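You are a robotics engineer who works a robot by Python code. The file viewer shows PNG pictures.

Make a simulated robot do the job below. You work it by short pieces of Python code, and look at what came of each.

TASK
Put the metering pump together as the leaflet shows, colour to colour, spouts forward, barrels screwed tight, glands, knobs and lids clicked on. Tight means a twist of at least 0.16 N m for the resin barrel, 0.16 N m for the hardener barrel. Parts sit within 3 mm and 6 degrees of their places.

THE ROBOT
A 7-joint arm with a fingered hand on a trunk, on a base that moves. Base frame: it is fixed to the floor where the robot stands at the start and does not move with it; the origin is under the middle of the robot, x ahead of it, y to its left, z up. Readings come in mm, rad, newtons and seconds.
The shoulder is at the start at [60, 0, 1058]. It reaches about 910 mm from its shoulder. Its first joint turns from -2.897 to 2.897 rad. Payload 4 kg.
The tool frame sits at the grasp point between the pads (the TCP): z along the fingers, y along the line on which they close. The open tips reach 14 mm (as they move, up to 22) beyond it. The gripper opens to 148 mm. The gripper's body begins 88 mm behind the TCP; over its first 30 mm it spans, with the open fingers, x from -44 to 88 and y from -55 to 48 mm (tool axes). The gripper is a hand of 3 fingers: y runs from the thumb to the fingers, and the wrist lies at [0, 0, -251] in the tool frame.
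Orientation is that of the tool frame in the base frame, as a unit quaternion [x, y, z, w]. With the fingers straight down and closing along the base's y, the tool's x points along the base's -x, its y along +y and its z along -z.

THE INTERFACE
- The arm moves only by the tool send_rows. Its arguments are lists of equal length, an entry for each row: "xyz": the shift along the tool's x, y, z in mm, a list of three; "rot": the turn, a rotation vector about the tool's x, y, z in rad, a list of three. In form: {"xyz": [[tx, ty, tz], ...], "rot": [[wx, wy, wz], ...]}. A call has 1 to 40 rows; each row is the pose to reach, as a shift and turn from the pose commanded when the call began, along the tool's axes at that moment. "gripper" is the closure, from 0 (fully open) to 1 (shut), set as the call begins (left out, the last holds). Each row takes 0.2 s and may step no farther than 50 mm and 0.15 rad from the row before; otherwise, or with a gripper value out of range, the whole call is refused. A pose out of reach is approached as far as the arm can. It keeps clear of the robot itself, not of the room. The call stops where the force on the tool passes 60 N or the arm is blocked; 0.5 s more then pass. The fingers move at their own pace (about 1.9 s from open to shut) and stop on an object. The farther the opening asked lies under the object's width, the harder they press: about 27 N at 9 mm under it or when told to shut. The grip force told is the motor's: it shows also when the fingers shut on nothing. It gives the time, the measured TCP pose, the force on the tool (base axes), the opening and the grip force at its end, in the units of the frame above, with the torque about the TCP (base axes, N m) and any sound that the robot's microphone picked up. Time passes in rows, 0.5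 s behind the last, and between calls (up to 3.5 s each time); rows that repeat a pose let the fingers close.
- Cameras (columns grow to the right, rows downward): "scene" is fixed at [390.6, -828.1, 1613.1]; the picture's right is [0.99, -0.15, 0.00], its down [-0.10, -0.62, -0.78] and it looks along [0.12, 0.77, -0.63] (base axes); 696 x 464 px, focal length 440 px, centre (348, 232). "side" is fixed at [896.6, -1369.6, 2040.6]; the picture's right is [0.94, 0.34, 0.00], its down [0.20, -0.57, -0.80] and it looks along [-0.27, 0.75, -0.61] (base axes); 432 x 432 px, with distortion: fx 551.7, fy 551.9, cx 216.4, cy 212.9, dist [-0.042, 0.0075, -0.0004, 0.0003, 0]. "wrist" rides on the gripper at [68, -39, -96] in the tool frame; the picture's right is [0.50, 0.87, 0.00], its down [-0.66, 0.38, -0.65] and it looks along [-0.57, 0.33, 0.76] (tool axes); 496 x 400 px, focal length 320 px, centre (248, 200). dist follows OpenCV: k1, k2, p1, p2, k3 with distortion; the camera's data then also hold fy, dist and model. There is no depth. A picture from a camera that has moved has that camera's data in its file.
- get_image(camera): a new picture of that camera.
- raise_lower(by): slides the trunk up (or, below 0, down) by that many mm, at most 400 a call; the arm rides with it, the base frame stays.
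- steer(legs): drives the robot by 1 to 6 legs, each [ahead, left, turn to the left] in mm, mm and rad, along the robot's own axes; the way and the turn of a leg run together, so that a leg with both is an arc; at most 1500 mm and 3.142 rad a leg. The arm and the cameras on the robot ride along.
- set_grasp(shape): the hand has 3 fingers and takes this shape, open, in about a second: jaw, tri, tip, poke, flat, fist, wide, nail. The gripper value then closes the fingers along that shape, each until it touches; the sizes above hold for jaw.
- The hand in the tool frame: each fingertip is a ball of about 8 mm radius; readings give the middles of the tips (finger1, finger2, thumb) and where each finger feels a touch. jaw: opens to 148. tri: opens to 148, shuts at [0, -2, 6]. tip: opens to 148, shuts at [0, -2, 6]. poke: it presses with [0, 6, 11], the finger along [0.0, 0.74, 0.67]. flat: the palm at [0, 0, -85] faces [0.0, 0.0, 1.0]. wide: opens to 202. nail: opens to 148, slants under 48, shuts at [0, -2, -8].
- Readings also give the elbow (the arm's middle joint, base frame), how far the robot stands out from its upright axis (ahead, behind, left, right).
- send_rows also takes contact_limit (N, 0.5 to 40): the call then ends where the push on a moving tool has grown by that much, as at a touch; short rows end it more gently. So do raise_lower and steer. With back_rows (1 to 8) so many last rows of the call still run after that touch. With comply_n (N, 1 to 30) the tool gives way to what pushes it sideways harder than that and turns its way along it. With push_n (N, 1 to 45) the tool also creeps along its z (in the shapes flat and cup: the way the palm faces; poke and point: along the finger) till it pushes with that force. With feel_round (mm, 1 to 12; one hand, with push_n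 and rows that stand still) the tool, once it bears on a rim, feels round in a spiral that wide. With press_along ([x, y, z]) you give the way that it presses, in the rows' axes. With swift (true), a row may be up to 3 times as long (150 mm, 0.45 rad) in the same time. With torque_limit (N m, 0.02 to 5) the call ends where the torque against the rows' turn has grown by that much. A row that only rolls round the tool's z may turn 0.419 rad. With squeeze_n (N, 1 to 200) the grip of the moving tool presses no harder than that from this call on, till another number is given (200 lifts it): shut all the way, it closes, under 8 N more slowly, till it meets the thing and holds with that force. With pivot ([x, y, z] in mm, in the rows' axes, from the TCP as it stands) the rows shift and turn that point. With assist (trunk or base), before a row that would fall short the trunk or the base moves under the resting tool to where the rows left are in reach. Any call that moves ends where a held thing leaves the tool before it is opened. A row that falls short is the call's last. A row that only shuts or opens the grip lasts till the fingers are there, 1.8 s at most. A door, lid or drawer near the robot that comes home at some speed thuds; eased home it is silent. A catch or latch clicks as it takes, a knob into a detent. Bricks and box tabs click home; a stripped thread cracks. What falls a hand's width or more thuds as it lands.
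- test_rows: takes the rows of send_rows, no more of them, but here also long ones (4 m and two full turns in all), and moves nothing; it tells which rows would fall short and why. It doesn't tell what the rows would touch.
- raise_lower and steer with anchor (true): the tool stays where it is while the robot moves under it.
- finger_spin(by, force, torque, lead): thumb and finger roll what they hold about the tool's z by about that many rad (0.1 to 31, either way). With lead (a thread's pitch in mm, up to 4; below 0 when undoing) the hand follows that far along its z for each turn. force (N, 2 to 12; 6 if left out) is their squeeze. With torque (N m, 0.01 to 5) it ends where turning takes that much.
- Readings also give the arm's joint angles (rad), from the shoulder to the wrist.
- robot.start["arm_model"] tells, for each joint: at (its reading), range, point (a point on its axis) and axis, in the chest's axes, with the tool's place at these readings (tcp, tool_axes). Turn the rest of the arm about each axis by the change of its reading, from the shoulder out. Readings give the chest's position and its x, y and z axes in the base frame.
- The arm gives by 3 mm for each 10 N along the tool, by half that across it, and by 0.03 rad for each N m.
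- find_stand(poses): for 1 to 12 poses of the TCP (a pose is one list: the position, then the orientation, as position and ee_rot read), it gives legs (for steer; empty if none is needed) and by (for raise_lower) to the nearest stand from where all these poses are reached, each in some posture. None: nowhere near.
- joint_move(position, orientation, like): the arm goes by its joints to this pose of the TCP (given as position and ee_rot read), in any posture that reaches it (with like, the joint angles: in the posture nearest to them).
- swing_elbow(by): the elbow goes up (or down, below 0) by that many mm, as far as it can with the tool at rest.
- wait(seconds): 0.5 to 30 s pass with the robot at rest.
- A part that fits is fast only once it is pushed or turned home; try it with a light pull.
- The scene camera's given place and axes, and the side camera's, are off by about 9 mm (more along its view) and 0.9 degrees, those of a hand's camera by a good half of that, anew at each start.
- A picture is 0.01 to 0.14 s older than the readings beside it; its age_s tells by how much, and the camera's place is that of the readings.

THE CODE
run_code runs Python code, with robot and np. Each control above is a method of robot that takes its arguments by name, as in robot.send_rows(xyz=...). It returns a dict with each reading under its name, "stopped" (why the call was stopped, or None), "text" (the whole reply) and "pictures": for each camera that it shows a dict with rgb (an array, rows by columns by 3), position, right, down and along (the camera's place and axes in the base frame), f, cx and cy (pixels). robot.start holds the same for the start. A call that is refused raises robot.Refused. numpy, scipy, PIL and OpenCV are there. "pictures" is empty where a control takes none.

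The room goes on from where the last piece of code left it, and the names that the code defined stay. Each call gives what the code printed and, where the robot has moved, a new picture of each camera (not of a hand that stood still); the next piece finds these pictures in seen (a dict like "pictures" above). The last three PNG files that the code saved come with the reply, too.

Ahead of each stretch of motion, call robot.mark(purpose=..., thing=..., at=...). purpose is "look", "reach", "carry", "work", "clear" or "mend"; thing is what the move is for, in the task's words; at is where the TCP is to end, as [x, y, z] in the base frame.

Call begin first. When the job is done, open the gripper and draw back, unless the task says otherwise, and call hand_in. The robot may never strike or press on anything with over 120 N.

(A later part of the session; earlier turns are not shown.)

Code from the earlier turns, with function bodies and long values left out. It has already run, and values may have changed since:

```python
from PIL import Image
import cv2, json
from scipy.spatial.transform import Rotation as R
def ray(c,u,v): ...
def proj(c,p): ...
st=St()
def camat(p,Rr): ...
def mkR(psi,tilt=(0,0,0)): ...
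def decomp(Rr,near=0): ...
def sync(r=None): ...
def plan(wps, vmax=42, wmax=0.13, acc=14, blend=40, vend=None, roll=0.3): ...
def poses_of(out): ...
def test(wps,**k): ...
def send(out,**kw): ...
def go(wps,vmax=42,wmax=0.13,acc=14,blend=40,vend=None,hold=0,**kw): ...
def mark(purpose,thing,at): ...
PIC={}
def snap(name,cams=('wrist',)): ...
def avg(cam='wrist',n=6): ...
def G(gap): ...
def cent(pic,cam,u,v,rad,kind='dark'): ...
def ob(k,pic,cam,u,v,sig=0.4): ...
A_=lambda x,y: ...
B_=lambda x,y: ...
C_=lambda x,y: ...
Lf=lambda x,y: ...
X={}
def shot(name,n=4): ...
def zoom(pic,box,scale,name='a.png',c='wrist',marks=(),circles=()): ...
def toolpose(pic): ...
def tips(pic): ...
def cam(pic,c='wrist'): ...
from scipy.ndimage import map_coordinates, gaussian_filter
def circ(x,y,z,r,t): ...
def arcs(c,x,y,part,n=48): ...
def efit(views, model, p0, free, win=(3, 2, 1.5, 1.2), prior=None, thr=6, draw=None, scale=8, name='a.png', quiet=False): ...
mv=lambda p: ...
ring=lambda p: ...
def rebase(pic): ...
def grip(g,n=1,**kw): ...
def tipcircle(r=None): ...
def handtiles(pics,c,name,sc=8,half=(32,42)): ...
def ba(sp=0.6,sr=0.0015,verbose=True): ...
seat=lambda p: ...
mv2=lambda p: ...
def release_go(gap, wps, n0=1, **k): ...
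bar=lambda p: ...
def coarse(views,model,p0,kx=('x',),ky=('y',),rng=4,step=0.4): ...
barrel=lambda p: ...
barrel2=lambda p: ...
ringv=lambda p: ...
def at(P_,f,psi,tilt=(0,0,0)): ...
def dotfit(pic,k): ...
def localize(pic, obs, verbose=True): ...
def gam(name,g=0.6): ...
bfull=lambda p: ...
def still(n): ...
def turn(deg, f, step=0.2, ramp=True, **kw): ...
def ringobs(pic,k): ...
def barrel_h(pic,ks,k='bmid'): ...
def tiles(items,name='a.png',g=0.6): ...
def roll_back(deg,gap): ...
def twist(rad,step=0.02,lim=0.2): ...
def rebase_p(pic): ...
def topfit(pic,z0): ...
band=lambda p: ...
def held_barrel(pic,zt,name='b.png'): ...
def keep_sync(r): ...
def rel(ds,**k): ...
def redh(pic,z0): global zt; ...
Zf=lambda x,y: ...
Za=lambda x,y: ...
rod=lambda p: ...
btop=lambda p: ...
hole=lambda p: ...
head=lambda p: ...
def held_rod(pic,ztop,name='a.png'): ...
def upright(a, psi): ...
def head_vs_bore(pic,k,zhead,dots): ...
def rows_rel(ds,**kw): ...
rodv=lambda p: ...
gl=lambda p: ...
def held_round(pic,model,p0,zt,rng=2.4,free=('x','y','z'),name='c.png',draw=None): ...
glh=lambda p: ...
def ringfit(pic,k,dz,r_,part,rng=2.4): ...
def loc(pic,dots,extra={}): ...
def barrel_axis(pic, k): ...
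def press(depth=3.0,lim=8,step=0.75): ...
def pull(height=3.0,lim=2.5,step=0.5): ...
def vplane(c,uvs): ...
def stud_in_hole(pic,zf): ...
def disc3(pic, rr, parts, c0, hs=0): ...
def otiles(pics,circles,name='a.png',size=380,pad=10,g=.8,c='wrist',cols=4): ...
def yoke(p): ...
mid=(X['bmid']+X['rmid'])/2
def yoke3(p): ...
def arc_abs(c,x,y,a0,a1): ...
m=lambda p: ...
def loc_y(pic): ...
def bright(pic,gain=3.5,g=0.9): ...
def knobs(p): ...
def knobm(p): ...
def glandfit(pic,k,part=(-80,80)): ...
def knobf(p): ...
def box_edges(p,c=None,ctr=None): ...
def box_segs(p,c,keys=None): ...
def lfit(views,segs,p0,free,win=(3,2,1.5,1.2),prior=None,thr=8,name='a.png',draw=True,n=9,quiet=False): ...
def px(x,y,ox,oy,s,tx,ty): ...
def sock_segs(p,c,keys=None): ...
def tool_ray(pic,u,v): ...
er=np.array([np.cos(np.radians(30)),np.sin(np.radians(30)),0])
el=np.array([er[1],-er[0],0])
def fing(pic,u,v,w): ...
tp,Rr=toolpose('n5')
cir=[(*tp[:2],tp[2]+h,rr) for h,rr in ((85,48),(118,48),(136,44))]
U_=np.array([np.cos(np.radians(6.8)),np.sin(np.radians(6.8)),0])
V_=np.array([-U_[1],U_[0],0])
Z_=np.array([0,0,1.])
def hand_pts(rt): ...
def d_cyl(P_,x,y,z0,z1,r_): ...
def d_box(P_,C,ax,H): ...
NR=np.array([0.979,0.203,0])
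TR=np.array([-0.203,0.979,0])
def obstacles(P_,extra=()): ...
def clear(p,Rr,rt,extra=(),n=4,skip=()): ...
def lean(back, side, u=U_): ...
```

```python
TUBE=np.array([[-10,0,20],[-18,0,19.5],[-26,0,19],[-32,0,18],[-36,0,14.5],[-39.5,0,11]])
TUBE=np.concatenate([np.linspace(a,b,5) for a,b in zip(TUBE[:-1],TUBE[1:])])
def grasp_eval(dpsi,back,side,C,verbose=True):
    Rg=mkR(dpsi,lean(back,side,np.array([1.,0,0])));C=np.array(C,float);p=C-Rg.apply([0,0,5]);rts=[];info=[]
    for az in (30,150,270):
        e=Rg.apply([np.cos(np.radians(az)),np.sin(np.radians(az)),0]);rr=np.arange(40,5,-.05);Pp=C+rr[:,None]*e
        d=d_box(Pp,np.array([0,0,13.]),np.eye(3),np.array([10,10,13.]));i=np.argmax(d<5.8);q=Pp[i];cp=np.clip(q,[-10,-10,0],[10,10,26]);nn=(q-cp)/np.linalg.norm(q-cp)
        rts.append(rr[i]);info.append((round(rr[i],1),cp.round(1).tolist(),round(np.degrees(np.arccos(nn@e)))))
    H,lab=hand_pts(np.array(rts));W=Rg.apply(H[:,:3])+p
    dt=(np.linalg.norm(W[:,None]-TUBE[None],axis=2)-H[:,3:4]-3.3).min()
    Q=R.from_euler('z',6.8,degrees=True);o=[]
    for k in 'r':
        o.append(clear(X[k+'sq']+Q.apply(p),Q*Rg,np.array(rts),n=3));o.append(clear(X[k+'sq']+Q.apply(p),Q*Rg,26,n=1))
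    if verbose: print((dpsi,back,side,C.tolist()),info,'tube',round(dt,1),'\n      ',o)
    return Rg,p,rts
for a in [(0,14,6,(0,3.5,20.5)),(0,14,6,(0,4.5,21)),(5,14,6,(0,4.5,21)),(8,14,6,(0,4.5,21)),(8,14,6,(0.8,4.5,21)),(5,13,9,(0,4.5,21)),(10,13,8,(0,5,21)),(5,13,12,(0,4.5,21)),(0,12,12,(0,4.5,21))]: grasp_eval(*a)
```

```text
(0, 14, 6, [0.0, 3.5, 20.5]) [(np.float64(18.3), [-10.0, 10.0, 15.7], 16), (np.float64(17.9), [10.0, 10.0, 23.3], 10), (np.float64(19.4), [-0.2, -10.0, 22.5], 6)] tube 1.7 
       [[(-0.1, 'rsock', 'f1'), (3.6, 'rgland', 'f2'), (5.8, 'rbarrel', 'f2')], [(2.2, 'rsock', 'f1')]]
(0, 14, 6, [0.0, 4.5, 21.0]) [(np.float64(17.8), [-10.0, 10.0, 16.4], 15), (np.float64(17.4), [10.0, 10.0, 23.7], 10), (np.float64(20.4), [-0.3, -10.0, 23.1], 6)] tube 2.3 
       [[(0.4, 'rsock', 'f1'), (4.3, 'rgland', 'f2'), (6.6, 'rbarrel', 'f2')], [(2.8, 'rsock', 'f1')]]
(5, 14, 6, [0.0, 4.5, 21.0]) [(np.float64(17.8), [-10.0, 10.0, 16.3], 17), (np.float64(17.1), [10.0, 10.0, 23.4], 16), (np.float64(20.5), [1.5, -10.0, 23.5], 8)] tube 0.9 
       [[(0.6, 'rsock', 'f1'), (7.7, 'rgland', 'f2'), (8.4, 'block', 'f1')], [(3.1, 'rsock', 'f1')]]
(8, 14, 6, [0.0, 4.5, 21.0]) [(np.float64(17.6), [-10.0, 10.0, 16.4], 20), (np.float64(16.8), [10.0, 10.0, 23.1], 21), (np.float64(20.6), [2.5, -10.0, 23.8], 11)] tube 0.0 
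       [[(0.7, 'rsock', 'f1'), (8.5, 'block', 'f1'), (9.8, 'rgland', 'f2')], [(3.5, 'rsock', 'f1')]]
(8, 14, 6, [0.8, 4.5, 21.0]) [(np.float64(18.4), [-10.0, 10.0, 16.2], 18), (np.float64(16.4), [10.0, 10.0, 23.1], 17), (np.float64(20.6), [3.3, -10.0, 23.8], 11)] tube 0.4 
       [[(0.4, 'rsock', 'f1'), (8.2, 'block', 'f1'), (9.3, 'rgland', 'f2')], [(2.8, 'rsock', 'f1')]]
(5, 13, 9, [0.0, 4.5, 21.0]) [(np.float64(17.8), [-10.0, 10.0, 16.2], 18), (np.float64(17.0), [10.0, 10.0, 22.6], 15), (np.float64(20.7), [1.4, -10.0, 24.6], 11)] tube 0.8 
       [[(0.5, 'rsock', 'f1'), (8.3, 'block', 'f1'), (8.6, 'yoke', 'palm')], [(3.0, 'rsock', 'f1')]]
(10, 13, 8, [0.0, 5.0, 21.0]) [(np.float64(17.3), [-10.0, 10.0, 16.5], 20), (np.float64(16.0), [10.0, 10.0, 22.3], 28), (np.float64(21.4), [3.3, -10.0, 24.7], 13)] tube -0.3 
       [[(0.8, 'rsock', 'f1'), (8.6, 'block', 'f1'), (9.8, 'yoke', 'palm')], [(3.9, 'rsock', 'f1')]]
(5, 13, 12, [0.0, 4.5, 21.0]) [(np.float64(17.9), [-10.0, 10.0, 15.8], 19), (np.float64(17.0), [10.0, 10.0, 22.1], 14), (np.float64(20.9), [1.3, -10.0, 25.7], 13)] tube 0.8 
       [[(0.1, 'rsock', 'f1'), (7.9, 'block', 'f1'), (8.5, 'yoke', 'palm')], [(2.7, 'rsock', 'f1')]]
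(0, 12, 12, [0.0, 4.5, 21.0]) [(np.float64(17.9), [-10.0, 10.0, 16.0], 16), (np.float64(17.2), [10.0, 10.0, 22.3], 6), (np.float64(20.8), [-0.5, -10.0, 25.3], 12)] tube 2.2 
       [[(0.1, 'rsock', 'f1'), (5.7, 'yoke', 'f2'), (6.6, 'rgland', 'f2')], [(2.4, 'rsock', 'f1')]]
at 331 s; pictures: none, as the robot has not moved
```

```python
GP=(4,14,5,(0,4.3,20.4))
Rg,pg,rts=grasp_eval(*GP)
def spout_pose(x,y,z,aback):
    Q=R.from_euler('z',aback,degrees=True);Rr=Q*Rg;psi,tilt=decomp(Rr,aback)
    return np.array([x,y,z])+Q.apply(pg),psi,tilt
mark('clear','knob',st.p+[0,0,30])
r=grip(G(44))
p0=st.p.copy()
gp=spout_pose(441,141.5,860,-59.7);print(gp)
mark('reach','blue spout',gp[0])
ax=-mkR(gp[1],gp[2]).apply([0,0,1])
wps=[(p0+[0,0,44],st.psi),([515,-110,1085],-18,gp[2]*0.25),(gp[0]+ax*85,gp[1],gp[2]),(gp[0]+ax*28,gp[1],gp[2])]
out=test(wps,vend=6,blend=[18,70,35])
for o in out: print(o[:4].round(0),clear(o[:3],mkR(o[3],o[4:]),30,n=1))
```

```text
(4, 14, 5, [0.0, 4.3, 20.4]) [(np.float64(17.8), [-10.0, 10.0, 15.9], 16), (np.float64(17.4), [10.0, 10.0, 23.0], 14), (np.float64(20.2), [1.2, -10.0, 22.5], 7)] tube 1.2 
       [[(0.1, 'rsock', 'f1'), (6.5, 'rgland', 'f2'), (7.9, 'block', 'f1')], [(2.8, 'rsock', 'f1')]]
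t 332.7 stop None pos [564.8, -260.7, 1043.9] F [-0.5, 0.6, 0.8] T [0.01, 0.01, -0.03] gap 43.1 ff 0.0
   q [0.253, 0.168, -0.005, 1.794, 0.0, 1.178, -1.824] tips [[26.0, 14.9, 6.4], [-24.3, 14.6, 6.3], [0.3, -28.7, 6.1]]
    {'mean force': [0.07, -0.17, 0.2], "joints allow a turn about the tool's z of": [4.887, -1.222]}
(array([444.48, 144.93, 885.23]), np.float64(-55.7), array([-0.25, -0.05, -0.  ]))
17 every row is in reach
fingertips at the last pose, as now bent (base frame): [[442.0, 179.0, 899.0], [470.0, 138.0, 911.0], [419.0, 134.0, 910.0]]
[ 565. -260. 1056.    0.] [(9.8, 'rknob', 'th')]
[ 564. -256. 1081.   -0.] [(21.3, 'rknob', 'th')]
[ 552. -220. 1086.   -5.] [(23.8, 'rknob', 'th')]
[ 540. -183. 1086.   -9.] [(22.3, 'bknob', 'f2')]
[ 527. -146. 1084.  -14.] [(24.0, 'bknob', 'f2')]
[ 516. -109. 1078.  -18.] [(41.4, 'bknob', 'th')]
[ 505.  -73. 1068.  -23.] [(65.4, 'yoke', 'th')]
[ 495.  -37. 1054.  -28.] [(92.6, 'yoke', 'th')]
[ 486.   -2. 1039.  -33.] [(124.1, 'yoke', 'th')]
[ 476.   33. 1024.  -37.] [(146.4, 'bench', 'f1')]
[ 467.   68. 1009.  -42.] [(130.7, 'bench', 'f1')]
[458. 103. 994. -47.] [(115.1, 'bench', 'f1')]
[448. 138. 979. -52.] [(99.4, 'bench', 'f1')]
[442. 159. 956. -55.] [(75.2, 'bench', 'f1')]
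[442. 157. 932. -56.] [(51.5, 'bench', 'f1')]
[443. 153. 918. -56.] [(37.2, 'bench', 'f1')]
[443. 152. 912. -56.] [(31.8, 'bench', 'f1')]
at 333 s; pictures: scene, wrist, side
```

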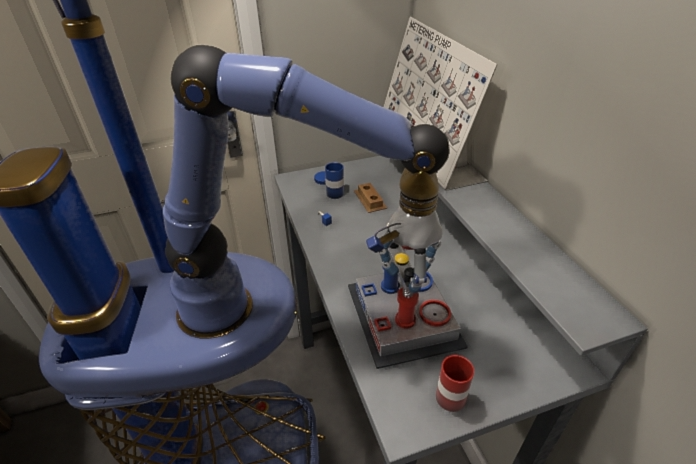

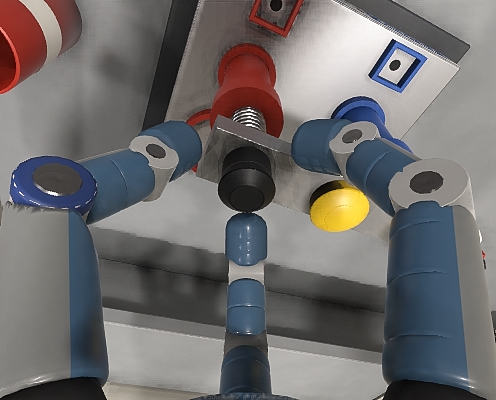

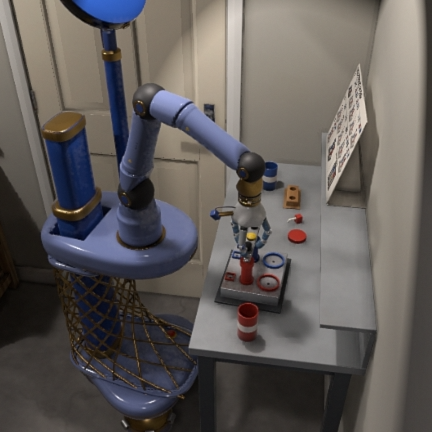

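```python
r=go(wps,vend=6,blend=[18,70,35])
shot('o1')
zoom('o1',(150,60,370,270),5,'a.png')
print(toolpose('o1')[0],decomp(toolpose('o1')[1],-55))
def bcoarse(pic,segs,p0,rng=4,step=.5):
    im=gaussian_filter(PIC[pic]['wrist']['rgb'].astype(float),(0.6,0.6,0));gy,gx=np.gradient(im,axis=(0,1));c=cam(pic);g=np.arange(-rng,rng+.01,step);best=(-1,None);t=np.linspace(.12,.88,9)[:,None]
    for dx in g:
        for dy in g:
            q=dict(p0,x=p0['x']+dx,y=p0['y']+dy);s=0
            for A,B_ in segs(q,c).values():
                U=proj(c,A+(B_-A)*t);T=U[-1]-U[0];N=np.array([T[1],-T[0]])/np.linalg.norm(T);I=np.clip(U.astype(int),0,[495,399])
                s+=np.sqrt(np.linalg.norm(gx[I[:,1],I[:,0]]*N[0]+gy[I[:,1],I[:,0]]*N[1],axis=1)).sum()
            if s>best[0]: best=(s,q)
    return best[1]
bright('o1',2.0)
q=bcoarse('o1g',box_segs,dict(x=441,y=141.5,z=860,a=-59.7,lu=20,lv=20,h=26),rng=5)
sb=lfit(['o1g'],box_segs,q,['x','y','z','a','h'],win=(2,1.5,1.2,1.2),prior={'z':1.0},name='b.png')
```

```text
t 336.4 stop None pos [442.4, 153.1, 911.6] F [-0.3, -0.1, 0.6] T [0.04, 0.01, -0.04] gap 43.6 ff 0.0
   q [-0.632, 0.515, 0.428, 1.813, -0.426, 1.101, 0.679] tips [[26.0, 14.9, 6.4], [-25.5, 14.6, 6.1], [0.3, -28.7, 6.1]]
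    {"joints allow a turn about the tool's z of": [3.665, -4.189]}
[441.82 152.95 912.75] (np.float64(-55.76965592514509), array([-0.26, -0.05, -0.  ]))
{'x': 441.07, 'y': 140.87, 'z': 859.97, 'a': -59.33, 'h': 26.2} n 79 med 0.17
at 336 s; pictures: scene, wrist, side, a.png, b.png
```

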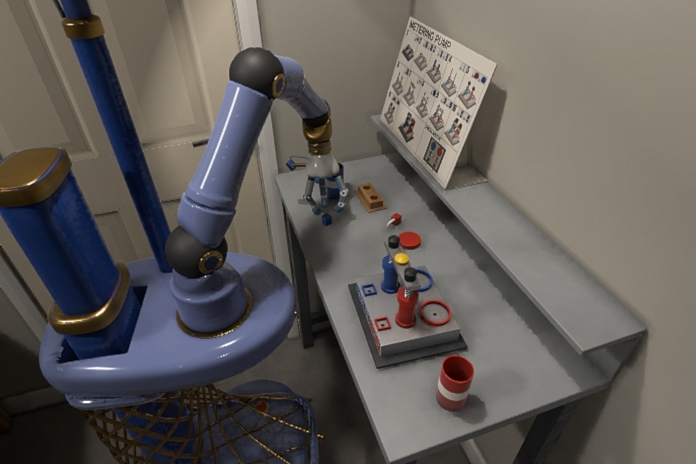

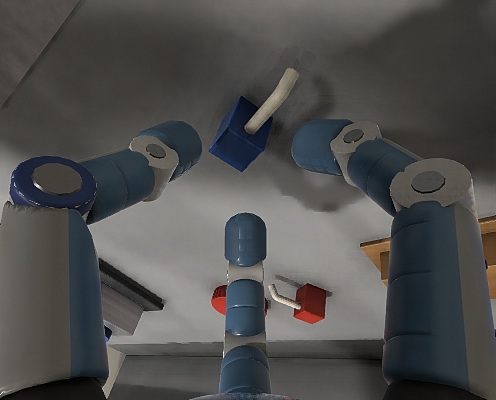

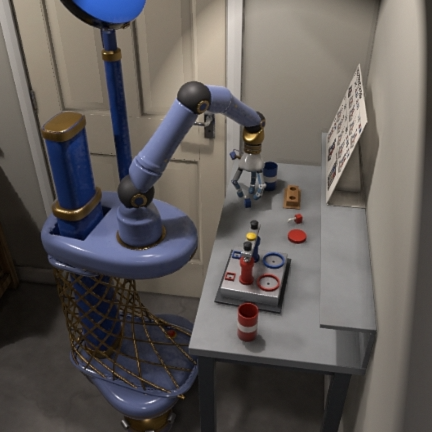

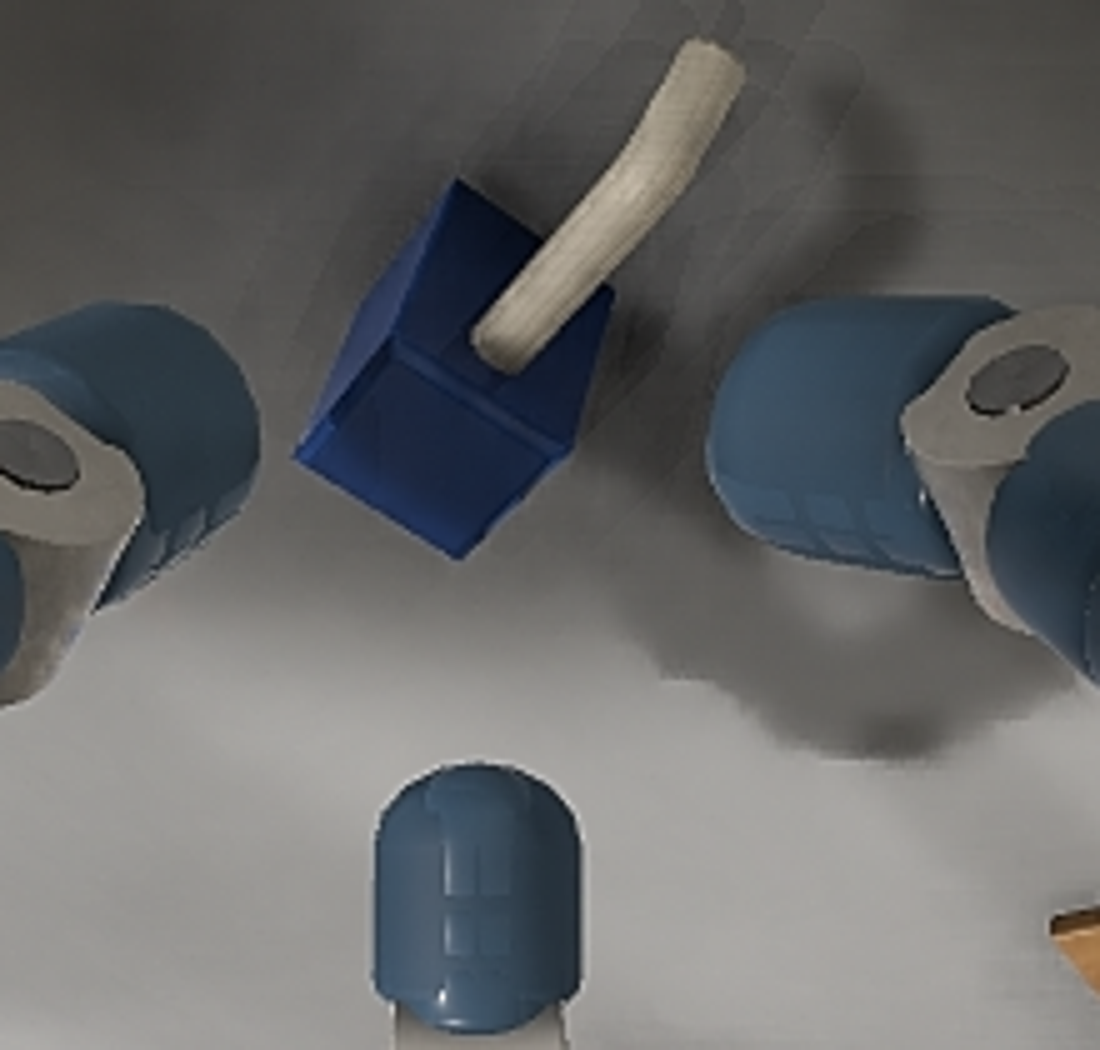

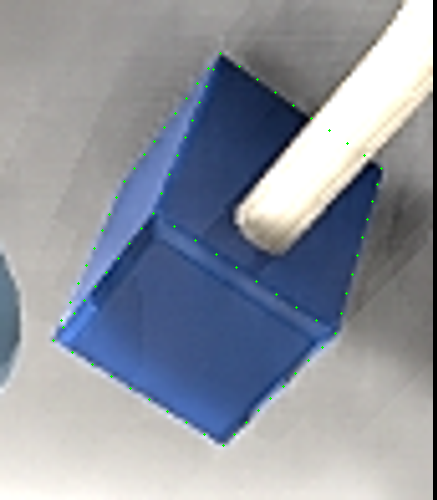

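```python
rebase_p('o1')
gp=spout_pose(sb['x'],sb['y'],sb['z'],sb['a'])
r=go([gp],acc=7,vend=3,gripper=G(38))
shot('o2');bright('o2',2.0)
q=bcoarse('o2g',box_segs,dict(sb),rng=3)
q=lfit(['o2g'],box_segs,q,['x','y','z','a'],win=(2,1.5,1.2,1.2),prior={'z':1.5},name='b.png')
tp,Rr=toolpose('o2');Q=R.from_euler('z',q['a'],degrees=True)
print('grip centre in block frame',Q.inv().apply(tp+Rr.apply([0,0,5])-[q['x'],q['y'],q['z']]),tp,gp[0])
```

```text
t 337.5 stop None pos [446.1, 143.6, 884.0] F [0.7, -0.3, -0.1] T [-0.02, 0.01, 0.02] gap 36.8 ff 0.0
   q [-0.606, 0.553, 0.435, 1.857, -0.471, 1.031, 0.705] tips [[22.4, 12.7, 5.2], [-23.2, 12.7, 5.6], [0.4, -27.3, 6.4]]
    {"joints allow a turn about the tool's z of": [3.665, -4.189]}
{'x': 443.7, 'y': 140.99, 'z': 860.92, 'a': -58.35} n 79 med 0.19
grip centre in block frame [ 0.78  3.4  20.  ] [446.78 143.4  885.75] [444.53 144.32 885.2 ]
at 338 s; pictures: scene, wrist, side, b.png
```

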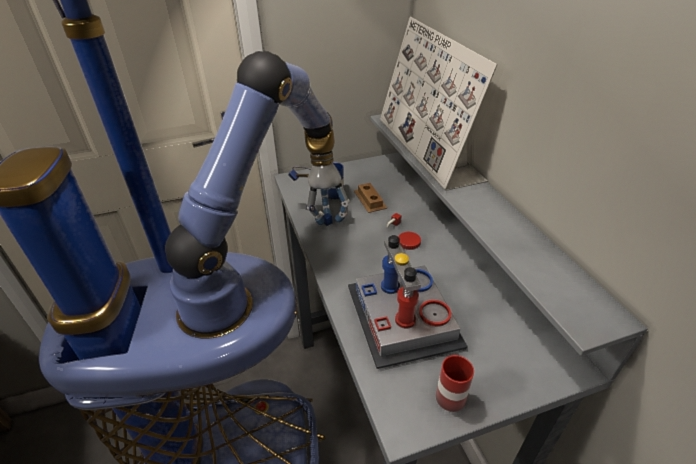

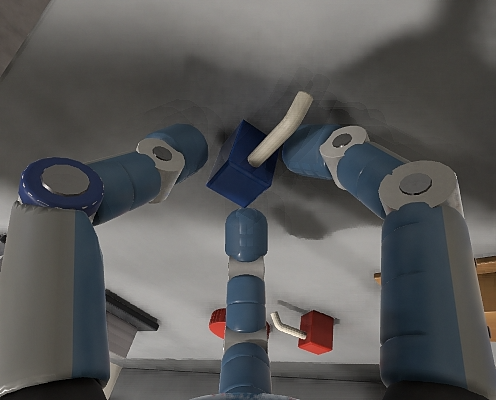

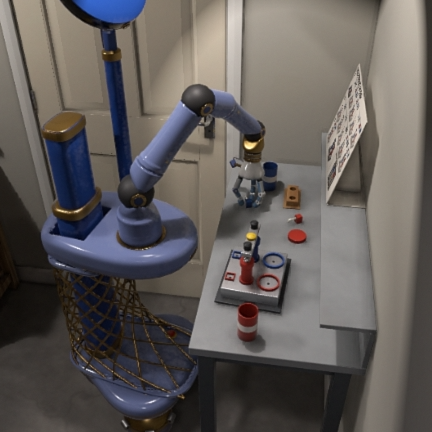

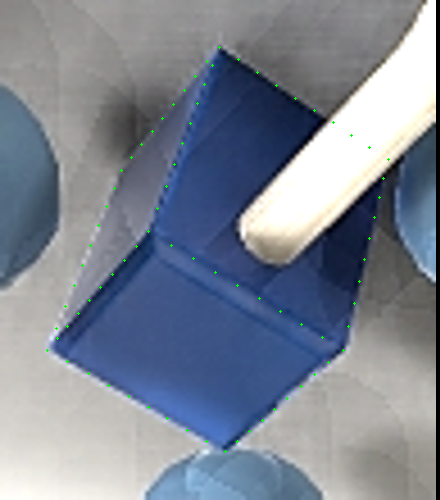

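```python
r=grip(G(8),squeeze_n=7.5)
shot('o3');bright('o3',2.0)
def held_box(pic,p0,name='b.png',rng=3,free=('x','y','z','a','tx','ty')):
    q=bcoarse(pic,box_segs,p0,rng=rng) if rng else p0
    q=lfit([pic],box_segs,q,list(free),win=(2.5,2,1.5,1.2,1.2),prior={'z':1.5,'tx':.05,'ty':.05},name=name,n=13)
    tp,Rr=toolpose(pic);Q=R.from_rotvec([q['tx'],q['ty'],0])*R.from_euler('z',q['a'],degrees=True)
    f=Rr.inv().apply(np.array([q['x'],q['y'],q['z']])-tp);Rb=Rr.inv()*Q
    print('grip centre in block frame',Q.inv().apply(tp+Rr.apply([0,0,5])-[q['x'],q['y'],q['z']]),'f',f,'tilt deg',np.degrees([q['tx'],q['ty']]));return q,f,Rb
q3,fb,Rb=held_box('o3g',dict(q,tx=0,ty=0))
```

```text
t 338.4 stop None pos [446.1, 143.3, 884.1] F [-0.5, -1.2, 0.5] T [0.01, -0.02, 0.0] gap 22.2 ff 7.5
   q [-0.606, 0.552, 0.435, 1.857, -0.471, 1.031, 0.705] tips [[15.9, 8.3, 6.2], [-16.1, 8.9, 5.8], [-0.4, -17.2, 5.0]]
    {'mean force': [0.11, 0.01, 0.38], 'touch': [[9.5, 8.0, 5.7], [-11.2, 6.6, 4.5], [-1.0, -12.2, 5.8]], "joints allow a turn about the tool's z of": [3.665, -4.189]}
{'x': 446.92, 'y': 138.91, 'z': 861.59, 'a': -59.77, 'tx': -0.036, 'ty': -0.013} n 108 med 0.19
grip centre in block frame [-1.78  1.5  19.51] f [ 2.33  0.33 24.5 ] tilt deg [-2.06 -0.73]
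at 338 s; pictures: scene, wrist, side, b.png
```

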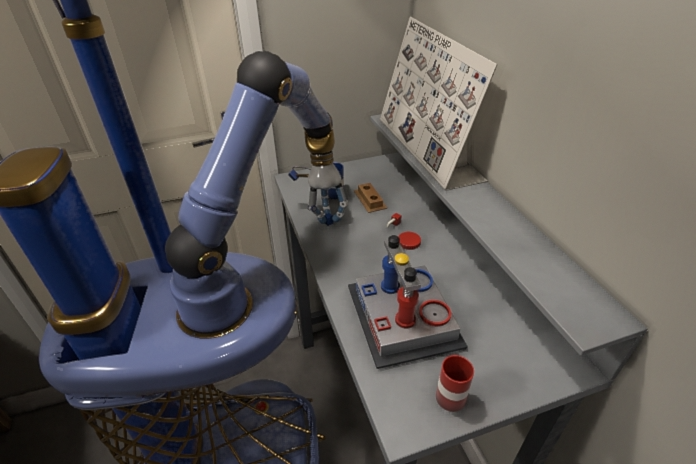

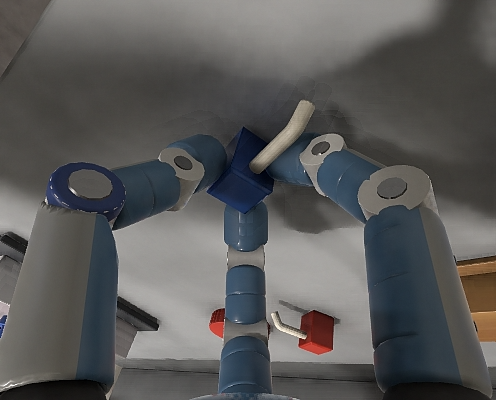

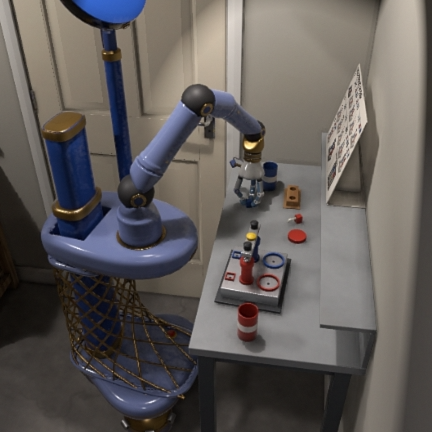

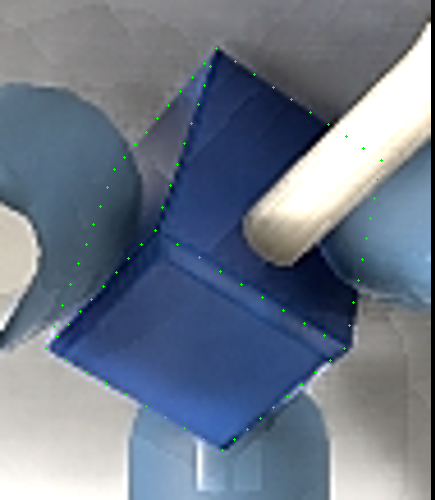

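```python
def pose_for(Pb,aback,f,Rb):
    Rr=R.from_euler('z',aback,degrees=True)*Rb.inv();psi,tilt=decomp(Rr,aback)
    return np.array(Pb,float)-Rr.apply(f),psi,tilt
S=X['bsq']
fin=pose_for(S,6.8,fb,Rb);print(fin,np.degrees(fin[2]))
for h in (0,4,8,12,20): print(h,clear(fin[0]+[0,0,h],mkR(*fin[1:]),18.3),clear(fin[0]+[0,0,h],mkR(*fin[1:]),25,n=2))
rebase_p('o3'); st.p=(st.p+np.array(st.last['position']))/2
hov=(fin[0]+[0,0,19]-5*U_,fin[1],fin[2])
p0=st.p.copy()
wps=[(p0+[0,0,70],st.psi,st.tilt),(hov[0]-45*U_+[0,45,32],hov[1]-4,hov[2]),(hov[0]-8*U_+[0,0,16],hov[1],hov[2]),hov]
out=test(wps,vend=4,blend=[40,45,14])
for o in out: print(o[:4].round(0),clear(o[:3],mkR(o[3],o[4:]),18.3,n=1))
```

```text
(array([ 503.59, -169.1 ,  933.3 ]), np.float64(10.858103692639533), array([-0.06, -0.22, -0.  ])) [ -3.4  -12.54  -0.  ]
0 [(0.5, 'bsock', 'f1'), (4.8, 'bgland', 'f2'), (7.3, 'bbarrel', 'f2'), (7.4, 'block', 'f1')] [(3.7, 'bsock', 'f1'), (4.8, 'bgland', 'f2')]
4 [(4.1, 'bsock', 'f1'), (4.3, 'bgland', 'f2'), (7.3, 'bbarrel', 'f2'), (9.0, 'yoke', 'palm')] [(4.1, 'bgland', 'f2'), (6.1, 'bsock', 'f1')]
8 [(3.9, 'bgland', 'f2'), (7.3, 'bbarrel', 'f2'), (8.0, 'bsock', 'f1'), (8.4, 'yoke', 'f2')] [(3.4, 'bgland', 'f2'), (6.3, 'bbarrel', 'f2')]
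12 [(3.6, 'bgland', 'f2'), (7.1, 'yoke', 'f2'), (7.3, 'bbarrel', 'f2'), (11.9, 'bsock', 'f1')] [(2.8, 'bgland', 'f2'), (6.3, 'bbarrel', 'f2')]
20 [(2.8, 'bgland', 'f2'), (5.0, 'yoke', 'f2'), (7.3, 'bbarrel', 'f2'), (14.6, 'bknob', 'palm')] [(1.8, 'bgland', 'f2'), (4.7, 'yoke', 'f2')]
15 every row is in reach
fingertips at the last pose, as now bent (base frame): [[482.0, -166.0, 943.0], [512.0, -159.0, 949.0], [501.0, -188.0, 950.0]]
[446. 143. 898. -55.] [(21.0, 'bench', 'f1')]
[446. 143. 925. -55.] [(48.0, 'bench', 'f1')]
[447. 122. 956. -51.] [(78.8, 'bench', 'f1')]
[448.  91. 961. -44.] [(83.5, 'bench', 'f1')]
[449.  61. 964. -37.] [(87.0, 'bench', 'f1')]
[450.  30. 967. -30.] [(90.4, 'bench', 'f1')]
[450.  -1. 970. -23.] [(93.8, 'bench', 'f1')]
[451. -32. 974. -16.] [(97.1, 'bench', 'f1')]
[452. -62. 977.  -9.] [(78.1, 'block', 'th')]
[453. -93. 980.  -2.] [(67.8, 'block', 'th')]
[ 458. -127.  981.    5.] [(58.1, 'yoke', 'f2')]
[ 475. -153.  975.    9.] [(32.0, 'yoke', 'f2')]
[ 490. -168.  966.   11.] [(13.3, 'yoke', 'f2')]
[ 497. -170.  956.   11.] [(8.1, 'bgland', 'f2')]
[ 499. -170.  952.   11.] [(6.7, 'bgland', 'f2')]
at 338 s; pictures: scene, wrist, side
```

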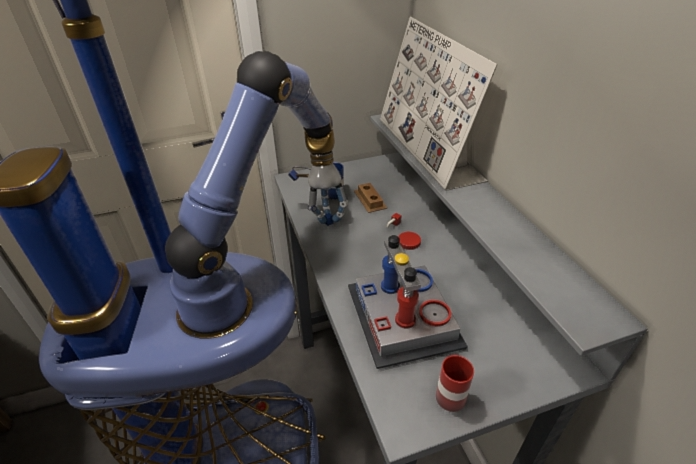

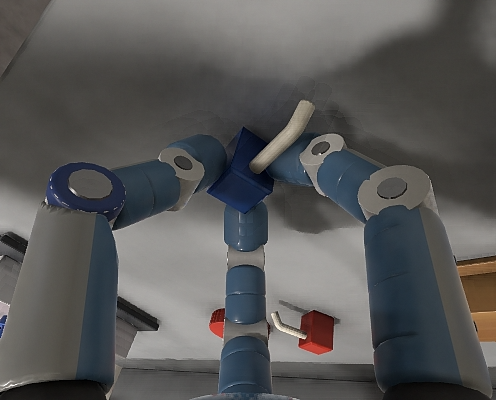

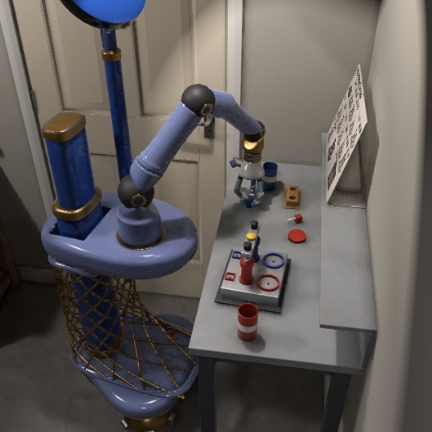

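```python
mark('carry','blue spout',fin[0])
hov=(fin[0]+[0,0,19]-9*U_+1.5*V_,fin[1],fin[2])
wps=[(p0+[0,0,70],st.psi,st.tilt),(hov[0]-42*U_+[0,45,32],hov[1]-4,hov[2]),(hov[0]-8*U_+[0,0,16],hov[1],hov[2]),hov]
r=go(wps,vend=4,blend=[40,45,14],squeeze_n=11)
shot('o4');bright('o4',1.6)
Image.fromarray(PIC['o4']['wrist']['rgb']).resize((992,800),Image.BICUBIC).save('a.png')
print({k:proj(cam('o4'),X[k]).round(1) for k in ['bsq','rsq','bbig','rbig']})
```

```text
t 341.7 stop None pos [491.7, -168.3, 951.8] F [0.2, -0.5, 0.1] T [-0.03, 0.02, 0.03] gap 22.4 ff 10.9
   q [-0.077, -0.084, -0.063, 2.426, -0.124, 0.585, -1.648] tips [[14.8, 8.0, 4.7], [-15.6, 9.2, 5.1], [-0.1, -16.2, 4.8]]
    {'touch': [[11.3, 6.7, 5.6], [-11.8, 8.4, 4.9], [-0.3, -11.7, 5.4]], "joints allow a turn about the tool's z of": [4.712, -1.396]}
{'bsq': array([243.3, 136.3]), 'rsq': array([64.2, 16.6]), 'bbig': array([166.2, 225.6]), 'rbig': array([ 40.3, 160.6])}
at 342 s; pictures: scene, wrist, side, a.png
```

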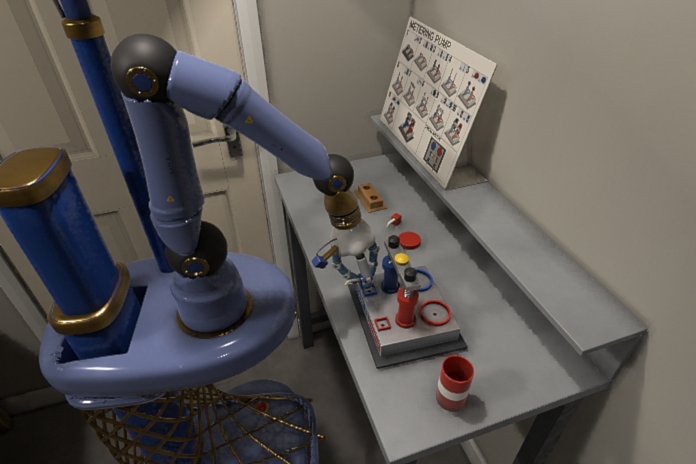

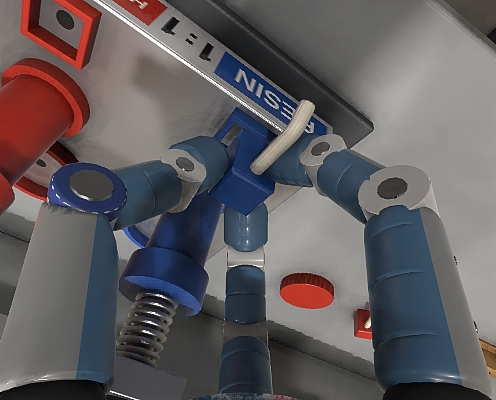

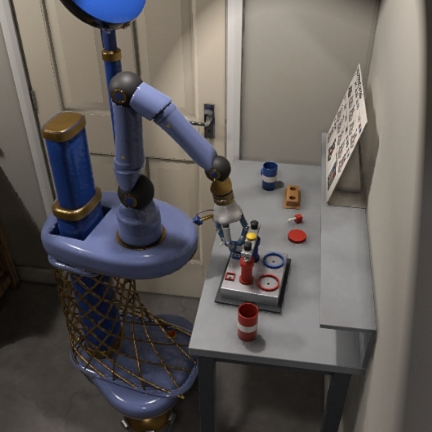

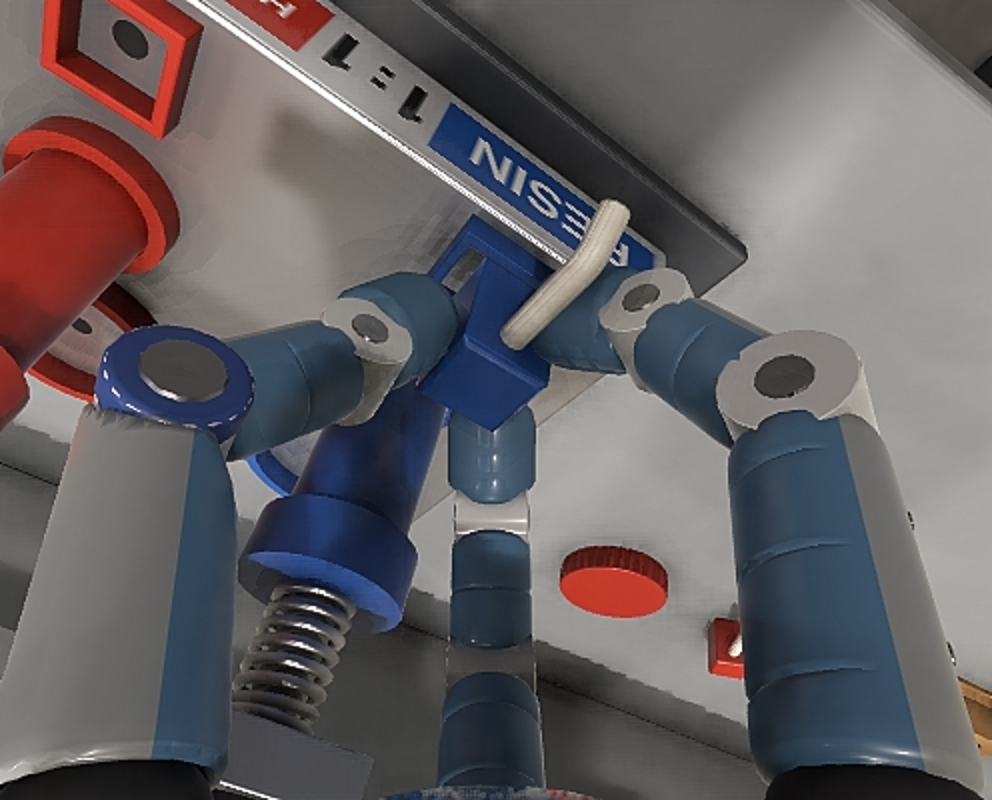

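```python
SK=dict(z=908.9,h=7.7,a=6.8,iu=21.2,iv=21.2,ou=27.2,ov=27.2)
X['rsqt']=X['rsq']+[0,0,7.7];X['bsqt']=X['bsq']+[0,0,7.7]
def sockfit(pic,k,segs=None,draw=False,name='c.png'):
    segs=segs or sock_segs
    q=bcoarse(pic,segs,dict(SK,x=X[k][0],y=X[k][1]),rng=2.5);q=lfit([pic],segs,q,['x','y'],win=(1.5,1.2,1.2),draw=draw,name=name,quiet=True)
    return proj(cam(pic),[q['x'],q['y'],X[k][2]+7.7])
def draw_segs(pic,box,sc,name,segl,circles=()):
    zoom(pic,box,sc,name,circles=circles);im=np.array(Image.open(name));c=cam(pic)
    for S_,col in segl:
        for A,B_ in S_.values():
            for u_ in (proj(c,A+(B_-A)*np.linspace(0,1,12)[:,None])-box[:2])*sc: cv2.circle(im,(int(u_[0]),int(u_[1])),1,col,-1)
    Image.fromarray(im).save(name)
loc('o4',['rsq'],{'rsqt':sockfit('o4','rsq'),'bgt':glandfit('o4','bgt',(-100,100))})
bright('o4',1.6)
def box_guess(pic,f,Rb):
    tp,Rr=toolpose(pic);P_=tp+Rr.apply(f);Q=Rr*Rb;w=Q.apply([0,0,1]);t_=np.cross(Z_,w);Y=R.from_rotvec(t_).inv()*Q
    return dict(x=P_[0],y=P_[1],z=P_[2],a=np.degrees(Y.as_rotvec()[2]),tx=t_[0],ty=t_[1],lu=20,lv=20,h=26.2)
g0=box_guess('o4',fb,Rb);print(g0)
c=cam('o4')
draw_segs('o4g',(195,90,325,225),8,'a.png',[(sock_segs(dict(SK,x=X['bsq'][0],y=X['bsq'][1]),c),(255,255,0)),(box_segs(g0,c),(0,255,0))])
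im=np.concatenate([PIC['o3g']['wrist']['rgb'][90:225,195:325],PIC['o4g']['wrist']['rgb'][90:225,195:325]],1)
Image.fromarray(im).resize((im.shape[1]*6,im.shape[0]*6),Image.BICUBIC).save('b.png')
```

```text
o4 PE [-0.55 -1.46  0.45  1.53 -0.61 -0.14] res [ 0.   -0.   -0.04  0.04 -0.05 -0.07] tool [ 493.2  -169.63  953.09]
{'x': np.float64(496.1875100434192), 'y': np.float64(-171.27583580001556), 'z': np.float64(928.7126358485701), 'a': np.float64(6.753902801818714), 'tx': np.float64(-0.002678010174851534), 'ty': np.float64(0.0015791167493284584), 'lu': 20, 'lv': 20, 'h': 26.2}
at 342 s; pictures: a.png, b.png
```

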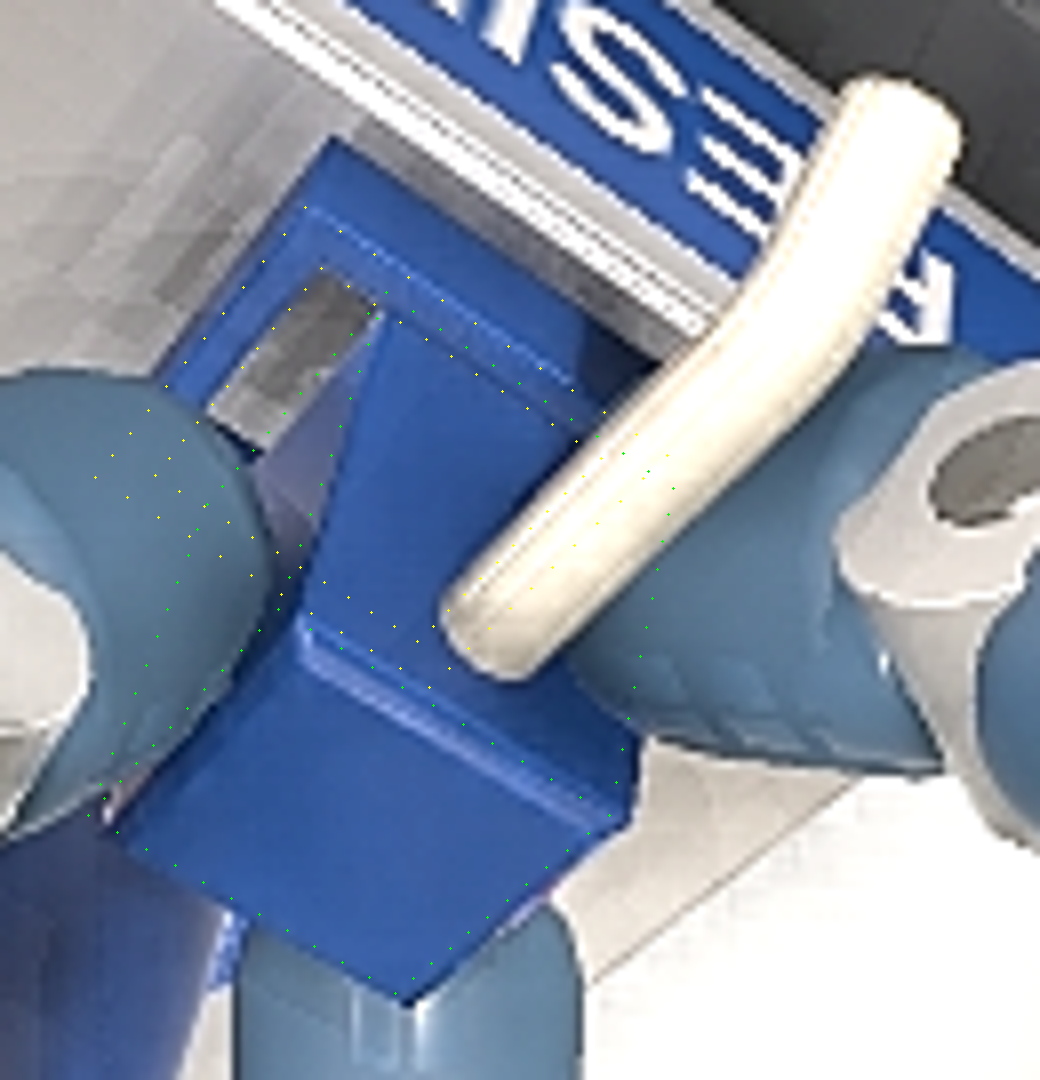

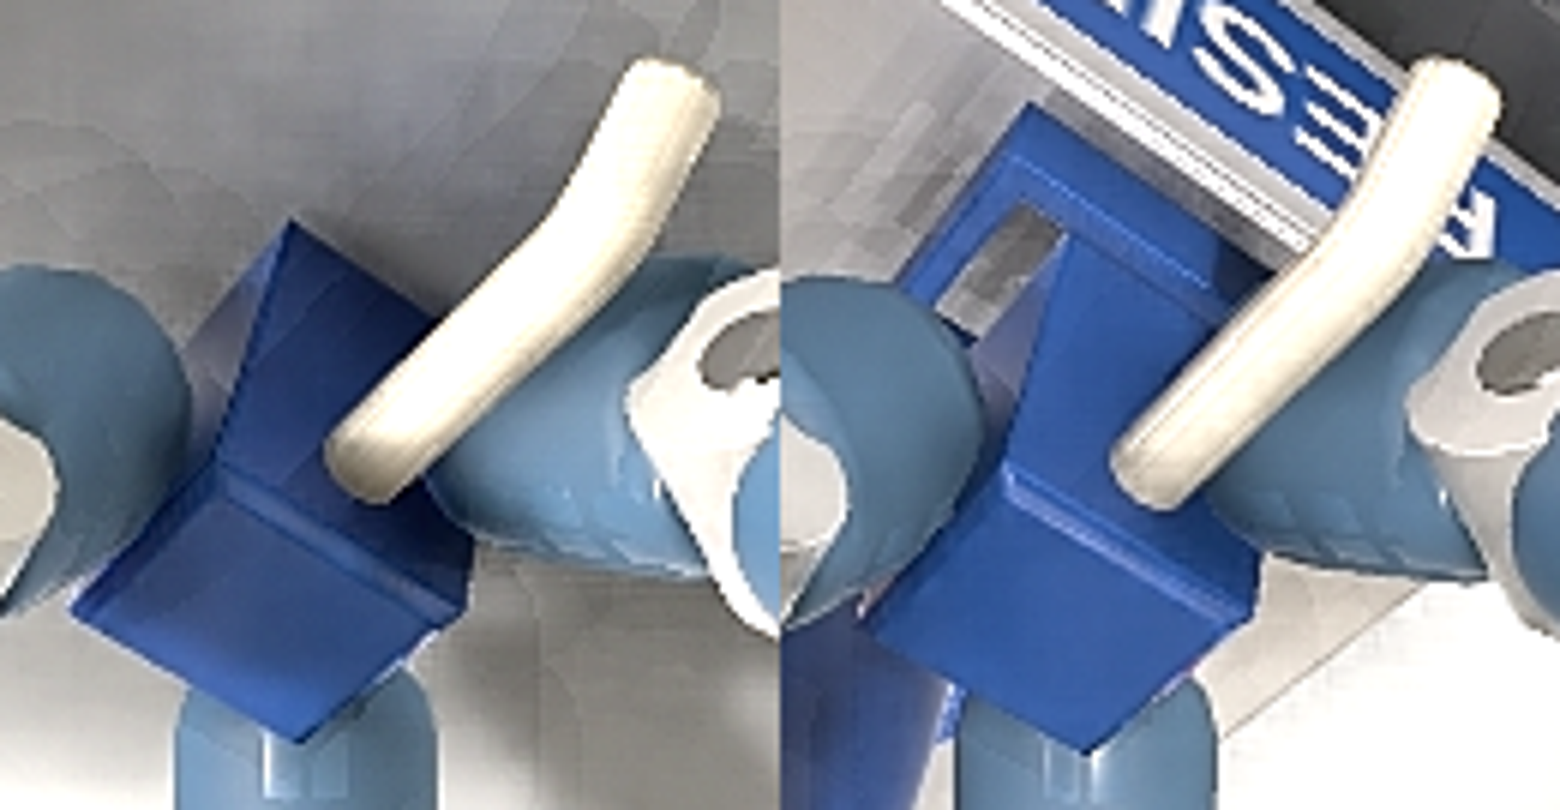

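```python
TB=dict(z0=20.,u1=-30.,z1=19.,u2=-40.,z2=12.,rt=3.2)
def spout_segs(p,c,keys=None,skip=()):
    S={k:v for k,v in box_segs(p,c,[k for k in keys if len(k)==3 and k[0]!='t'] if keys else None).items() if k not in skip}
    A,H,C=box_edges(p);O=np.array([p['x'],p['y'],p['z']]);o=np.array(c['position'])
    W=lambda u,z:O+u*A[0]+z*A[2]
    P0,P1,P2=W(-10,p['z0']),W(p['u1'],p['z1']),W(p['u2'],p['z2'])
    for nm,(a,b,t0,t1) in {'a':(P0,P1,0.1,0.85),'b':(P1,P2,0.3,0.9)}.items():
        n=np.cross(b-a,a-o);n/=np.linalg.norm(n)
        for s in(-1,1): S['t',nm,s]=(a+(b-a)*t0+s*p['rt']*n,a+(b-a)*t1+s*p['rt']*n)
    d=(P2-P1)/np.linalg.norm(P2-P1);n=np.cross(d,P2-o);n/=np.linalg.norm(n);m=np.cross(n,d);vw=(P2-o)/np.linalg.norm(P2-o)
    dp=d-vw*(d@vw);m*=np.sign(m@dp)
    S['t','e',0]=(P2+p['rt']*(0.97*m-0.4*n),P2+p['rt']*(0.97*m+0.4*n))
    return S
# tube shape from o1 (block upright on the bench)
c=cam('o1');a_=np.radians(sb['a']);ub=np.array([np.cos(a_),np.sin(a_),0]);vb=np.array([-ub[1],ub[0],0]);O=np.array([sb['x'],sb['y'],sb['z']])
for uv in ((500,345),(648,185),(715,58)):
    o,d=ray(c,150+uv[0]/5,60+uv[1]/5);P_=o+d*((O-o)@vb)/(d@vb);print((P_-O)@ub,P_[2]-O[2])
```

```text
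-10.418704886930055 19.139197823759332
-34.183013626203 21.157975368124767
-40.74575644423626 9.511010231546607
at 342 s; pictures: none, as the robot has not moved
```

```python
q=dict(sb,z0=20,u1=-34,z1=20,u2=-40.7,z2=10,rt=3.2)
q1=lfit(['o1g'],spout_segs,q,['x','y','z','a','z0','u1','z1','u2','z2','rt'],win=(3,2,1.5,1.2,1.2),prior={'z':1.0},name='a.png',n=13)
TB={k:q1[k] for k in TB}
q2=lfit(['o2g'],spout_segs,dict(q1,x=443.7,y=140.99,z=860.92,a=-58.35,tx=0,ty=0),['x','y','z','a','tx','ty'],win=(3,2,1.5,1.2,1.2),prior={'z':1.5},draw=False,n=13)
SKIP=[(0,-1,-1),(2,1,-1),(2,-1,1)]
def held_spout(pic,p0,name='b.png',segs=spout_segs,win=(2.5,2,1.5,1.2,1.2),thr=8,prior=None):
    q=lfit([pic],segs,dict(p0,**TB),['x','y','z','a','tx','ty'],win=win,prior=prior or {'z':1.0,'tx':.05,'ty':.05},name=name,n=13,thr=thr)
    tp,Rr=toolpose(pic);Q=R.from_rotvec([q['tx'],q['ty'],0])*R.from_euler('z',q['a'],degrees=True)
    f=Rr.inv().apply(np.array([q['x'],q['y'],q['z']])-tp);Rb=Rr.inv()*Q
    print('grip centre in block frame',Q.inv().apply(tp+Rr.apply([0,0,5])-[q['x'],q['y'],q['z']]),'f',f,'tilt deg',np.degrees([q['tx'],q['ty']]));return q,f,Rb
def vis_segs(p,c,keys=None):
    S=spout_segs(p,c,keys)
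    # keep only the parts that the fingers don't hide
    cut={(0,-1,-1):(0,.45),(2,-1,1):(.72,1),(1,-1,-1):(0,.6),(0,-1,1):(0,.45),(2,-1,-1):(0,.7),('t','a',1):(0,1)}
    S.pop((2,1,-1),None)
    for k,(a,b) in cut.items():
        if k in S: A,B_=S[k];S[k]=(A+(B_-A)*a,A+(B_-A)*b)
    return S
q3,fb3,Rb3=held_spout('o3g',q3,'b.png',vis_segs)
q4,fb4,Rb4=held_spout('o4g',box_guess('o4',fb3,Rb3),'c.png',vis_segs,thr=12)
```

```text
{'x': 441.03, 'y': 140.9, 'z': 860.06, 'a': -59.24, 'z0': 19.58, 'u1': -34.49, 'z1': 19.89, 'u2': -40.91, 'z2': 10.95, 'rt': 2.97} n 184 med 0.11
{'x': 443.67, 'y': 141.13, 'z': 860.97, 'a': -58.46, 'tx': 0.006, 'ty': -0.0} n 178 med 0.15
{'x': 446.62, 'y': 139.06, 'z': 861.89, 'a': -60.15, 'tx': -0.045, 'ty': -0.001} n 167 med 0.2
grip centre in block frame [-1.47  1.4  19.23] f [ 2.55  0.13 24.17] tilt deg [-2.59 -0.07]
{'x': 495.24, 'y': -171.3, 'z': 930.48, 'a': 7.3, 'tx': -0.013, 'ty': -0.011} n 167 med 0.2
grip centre in block frame [-0.62  1.21 17.76] f [ 2.89  0.29 22.57] tilt deg [-0.76 -0.61]
at 342 s; pictures: a.png, b.png, c.png
```

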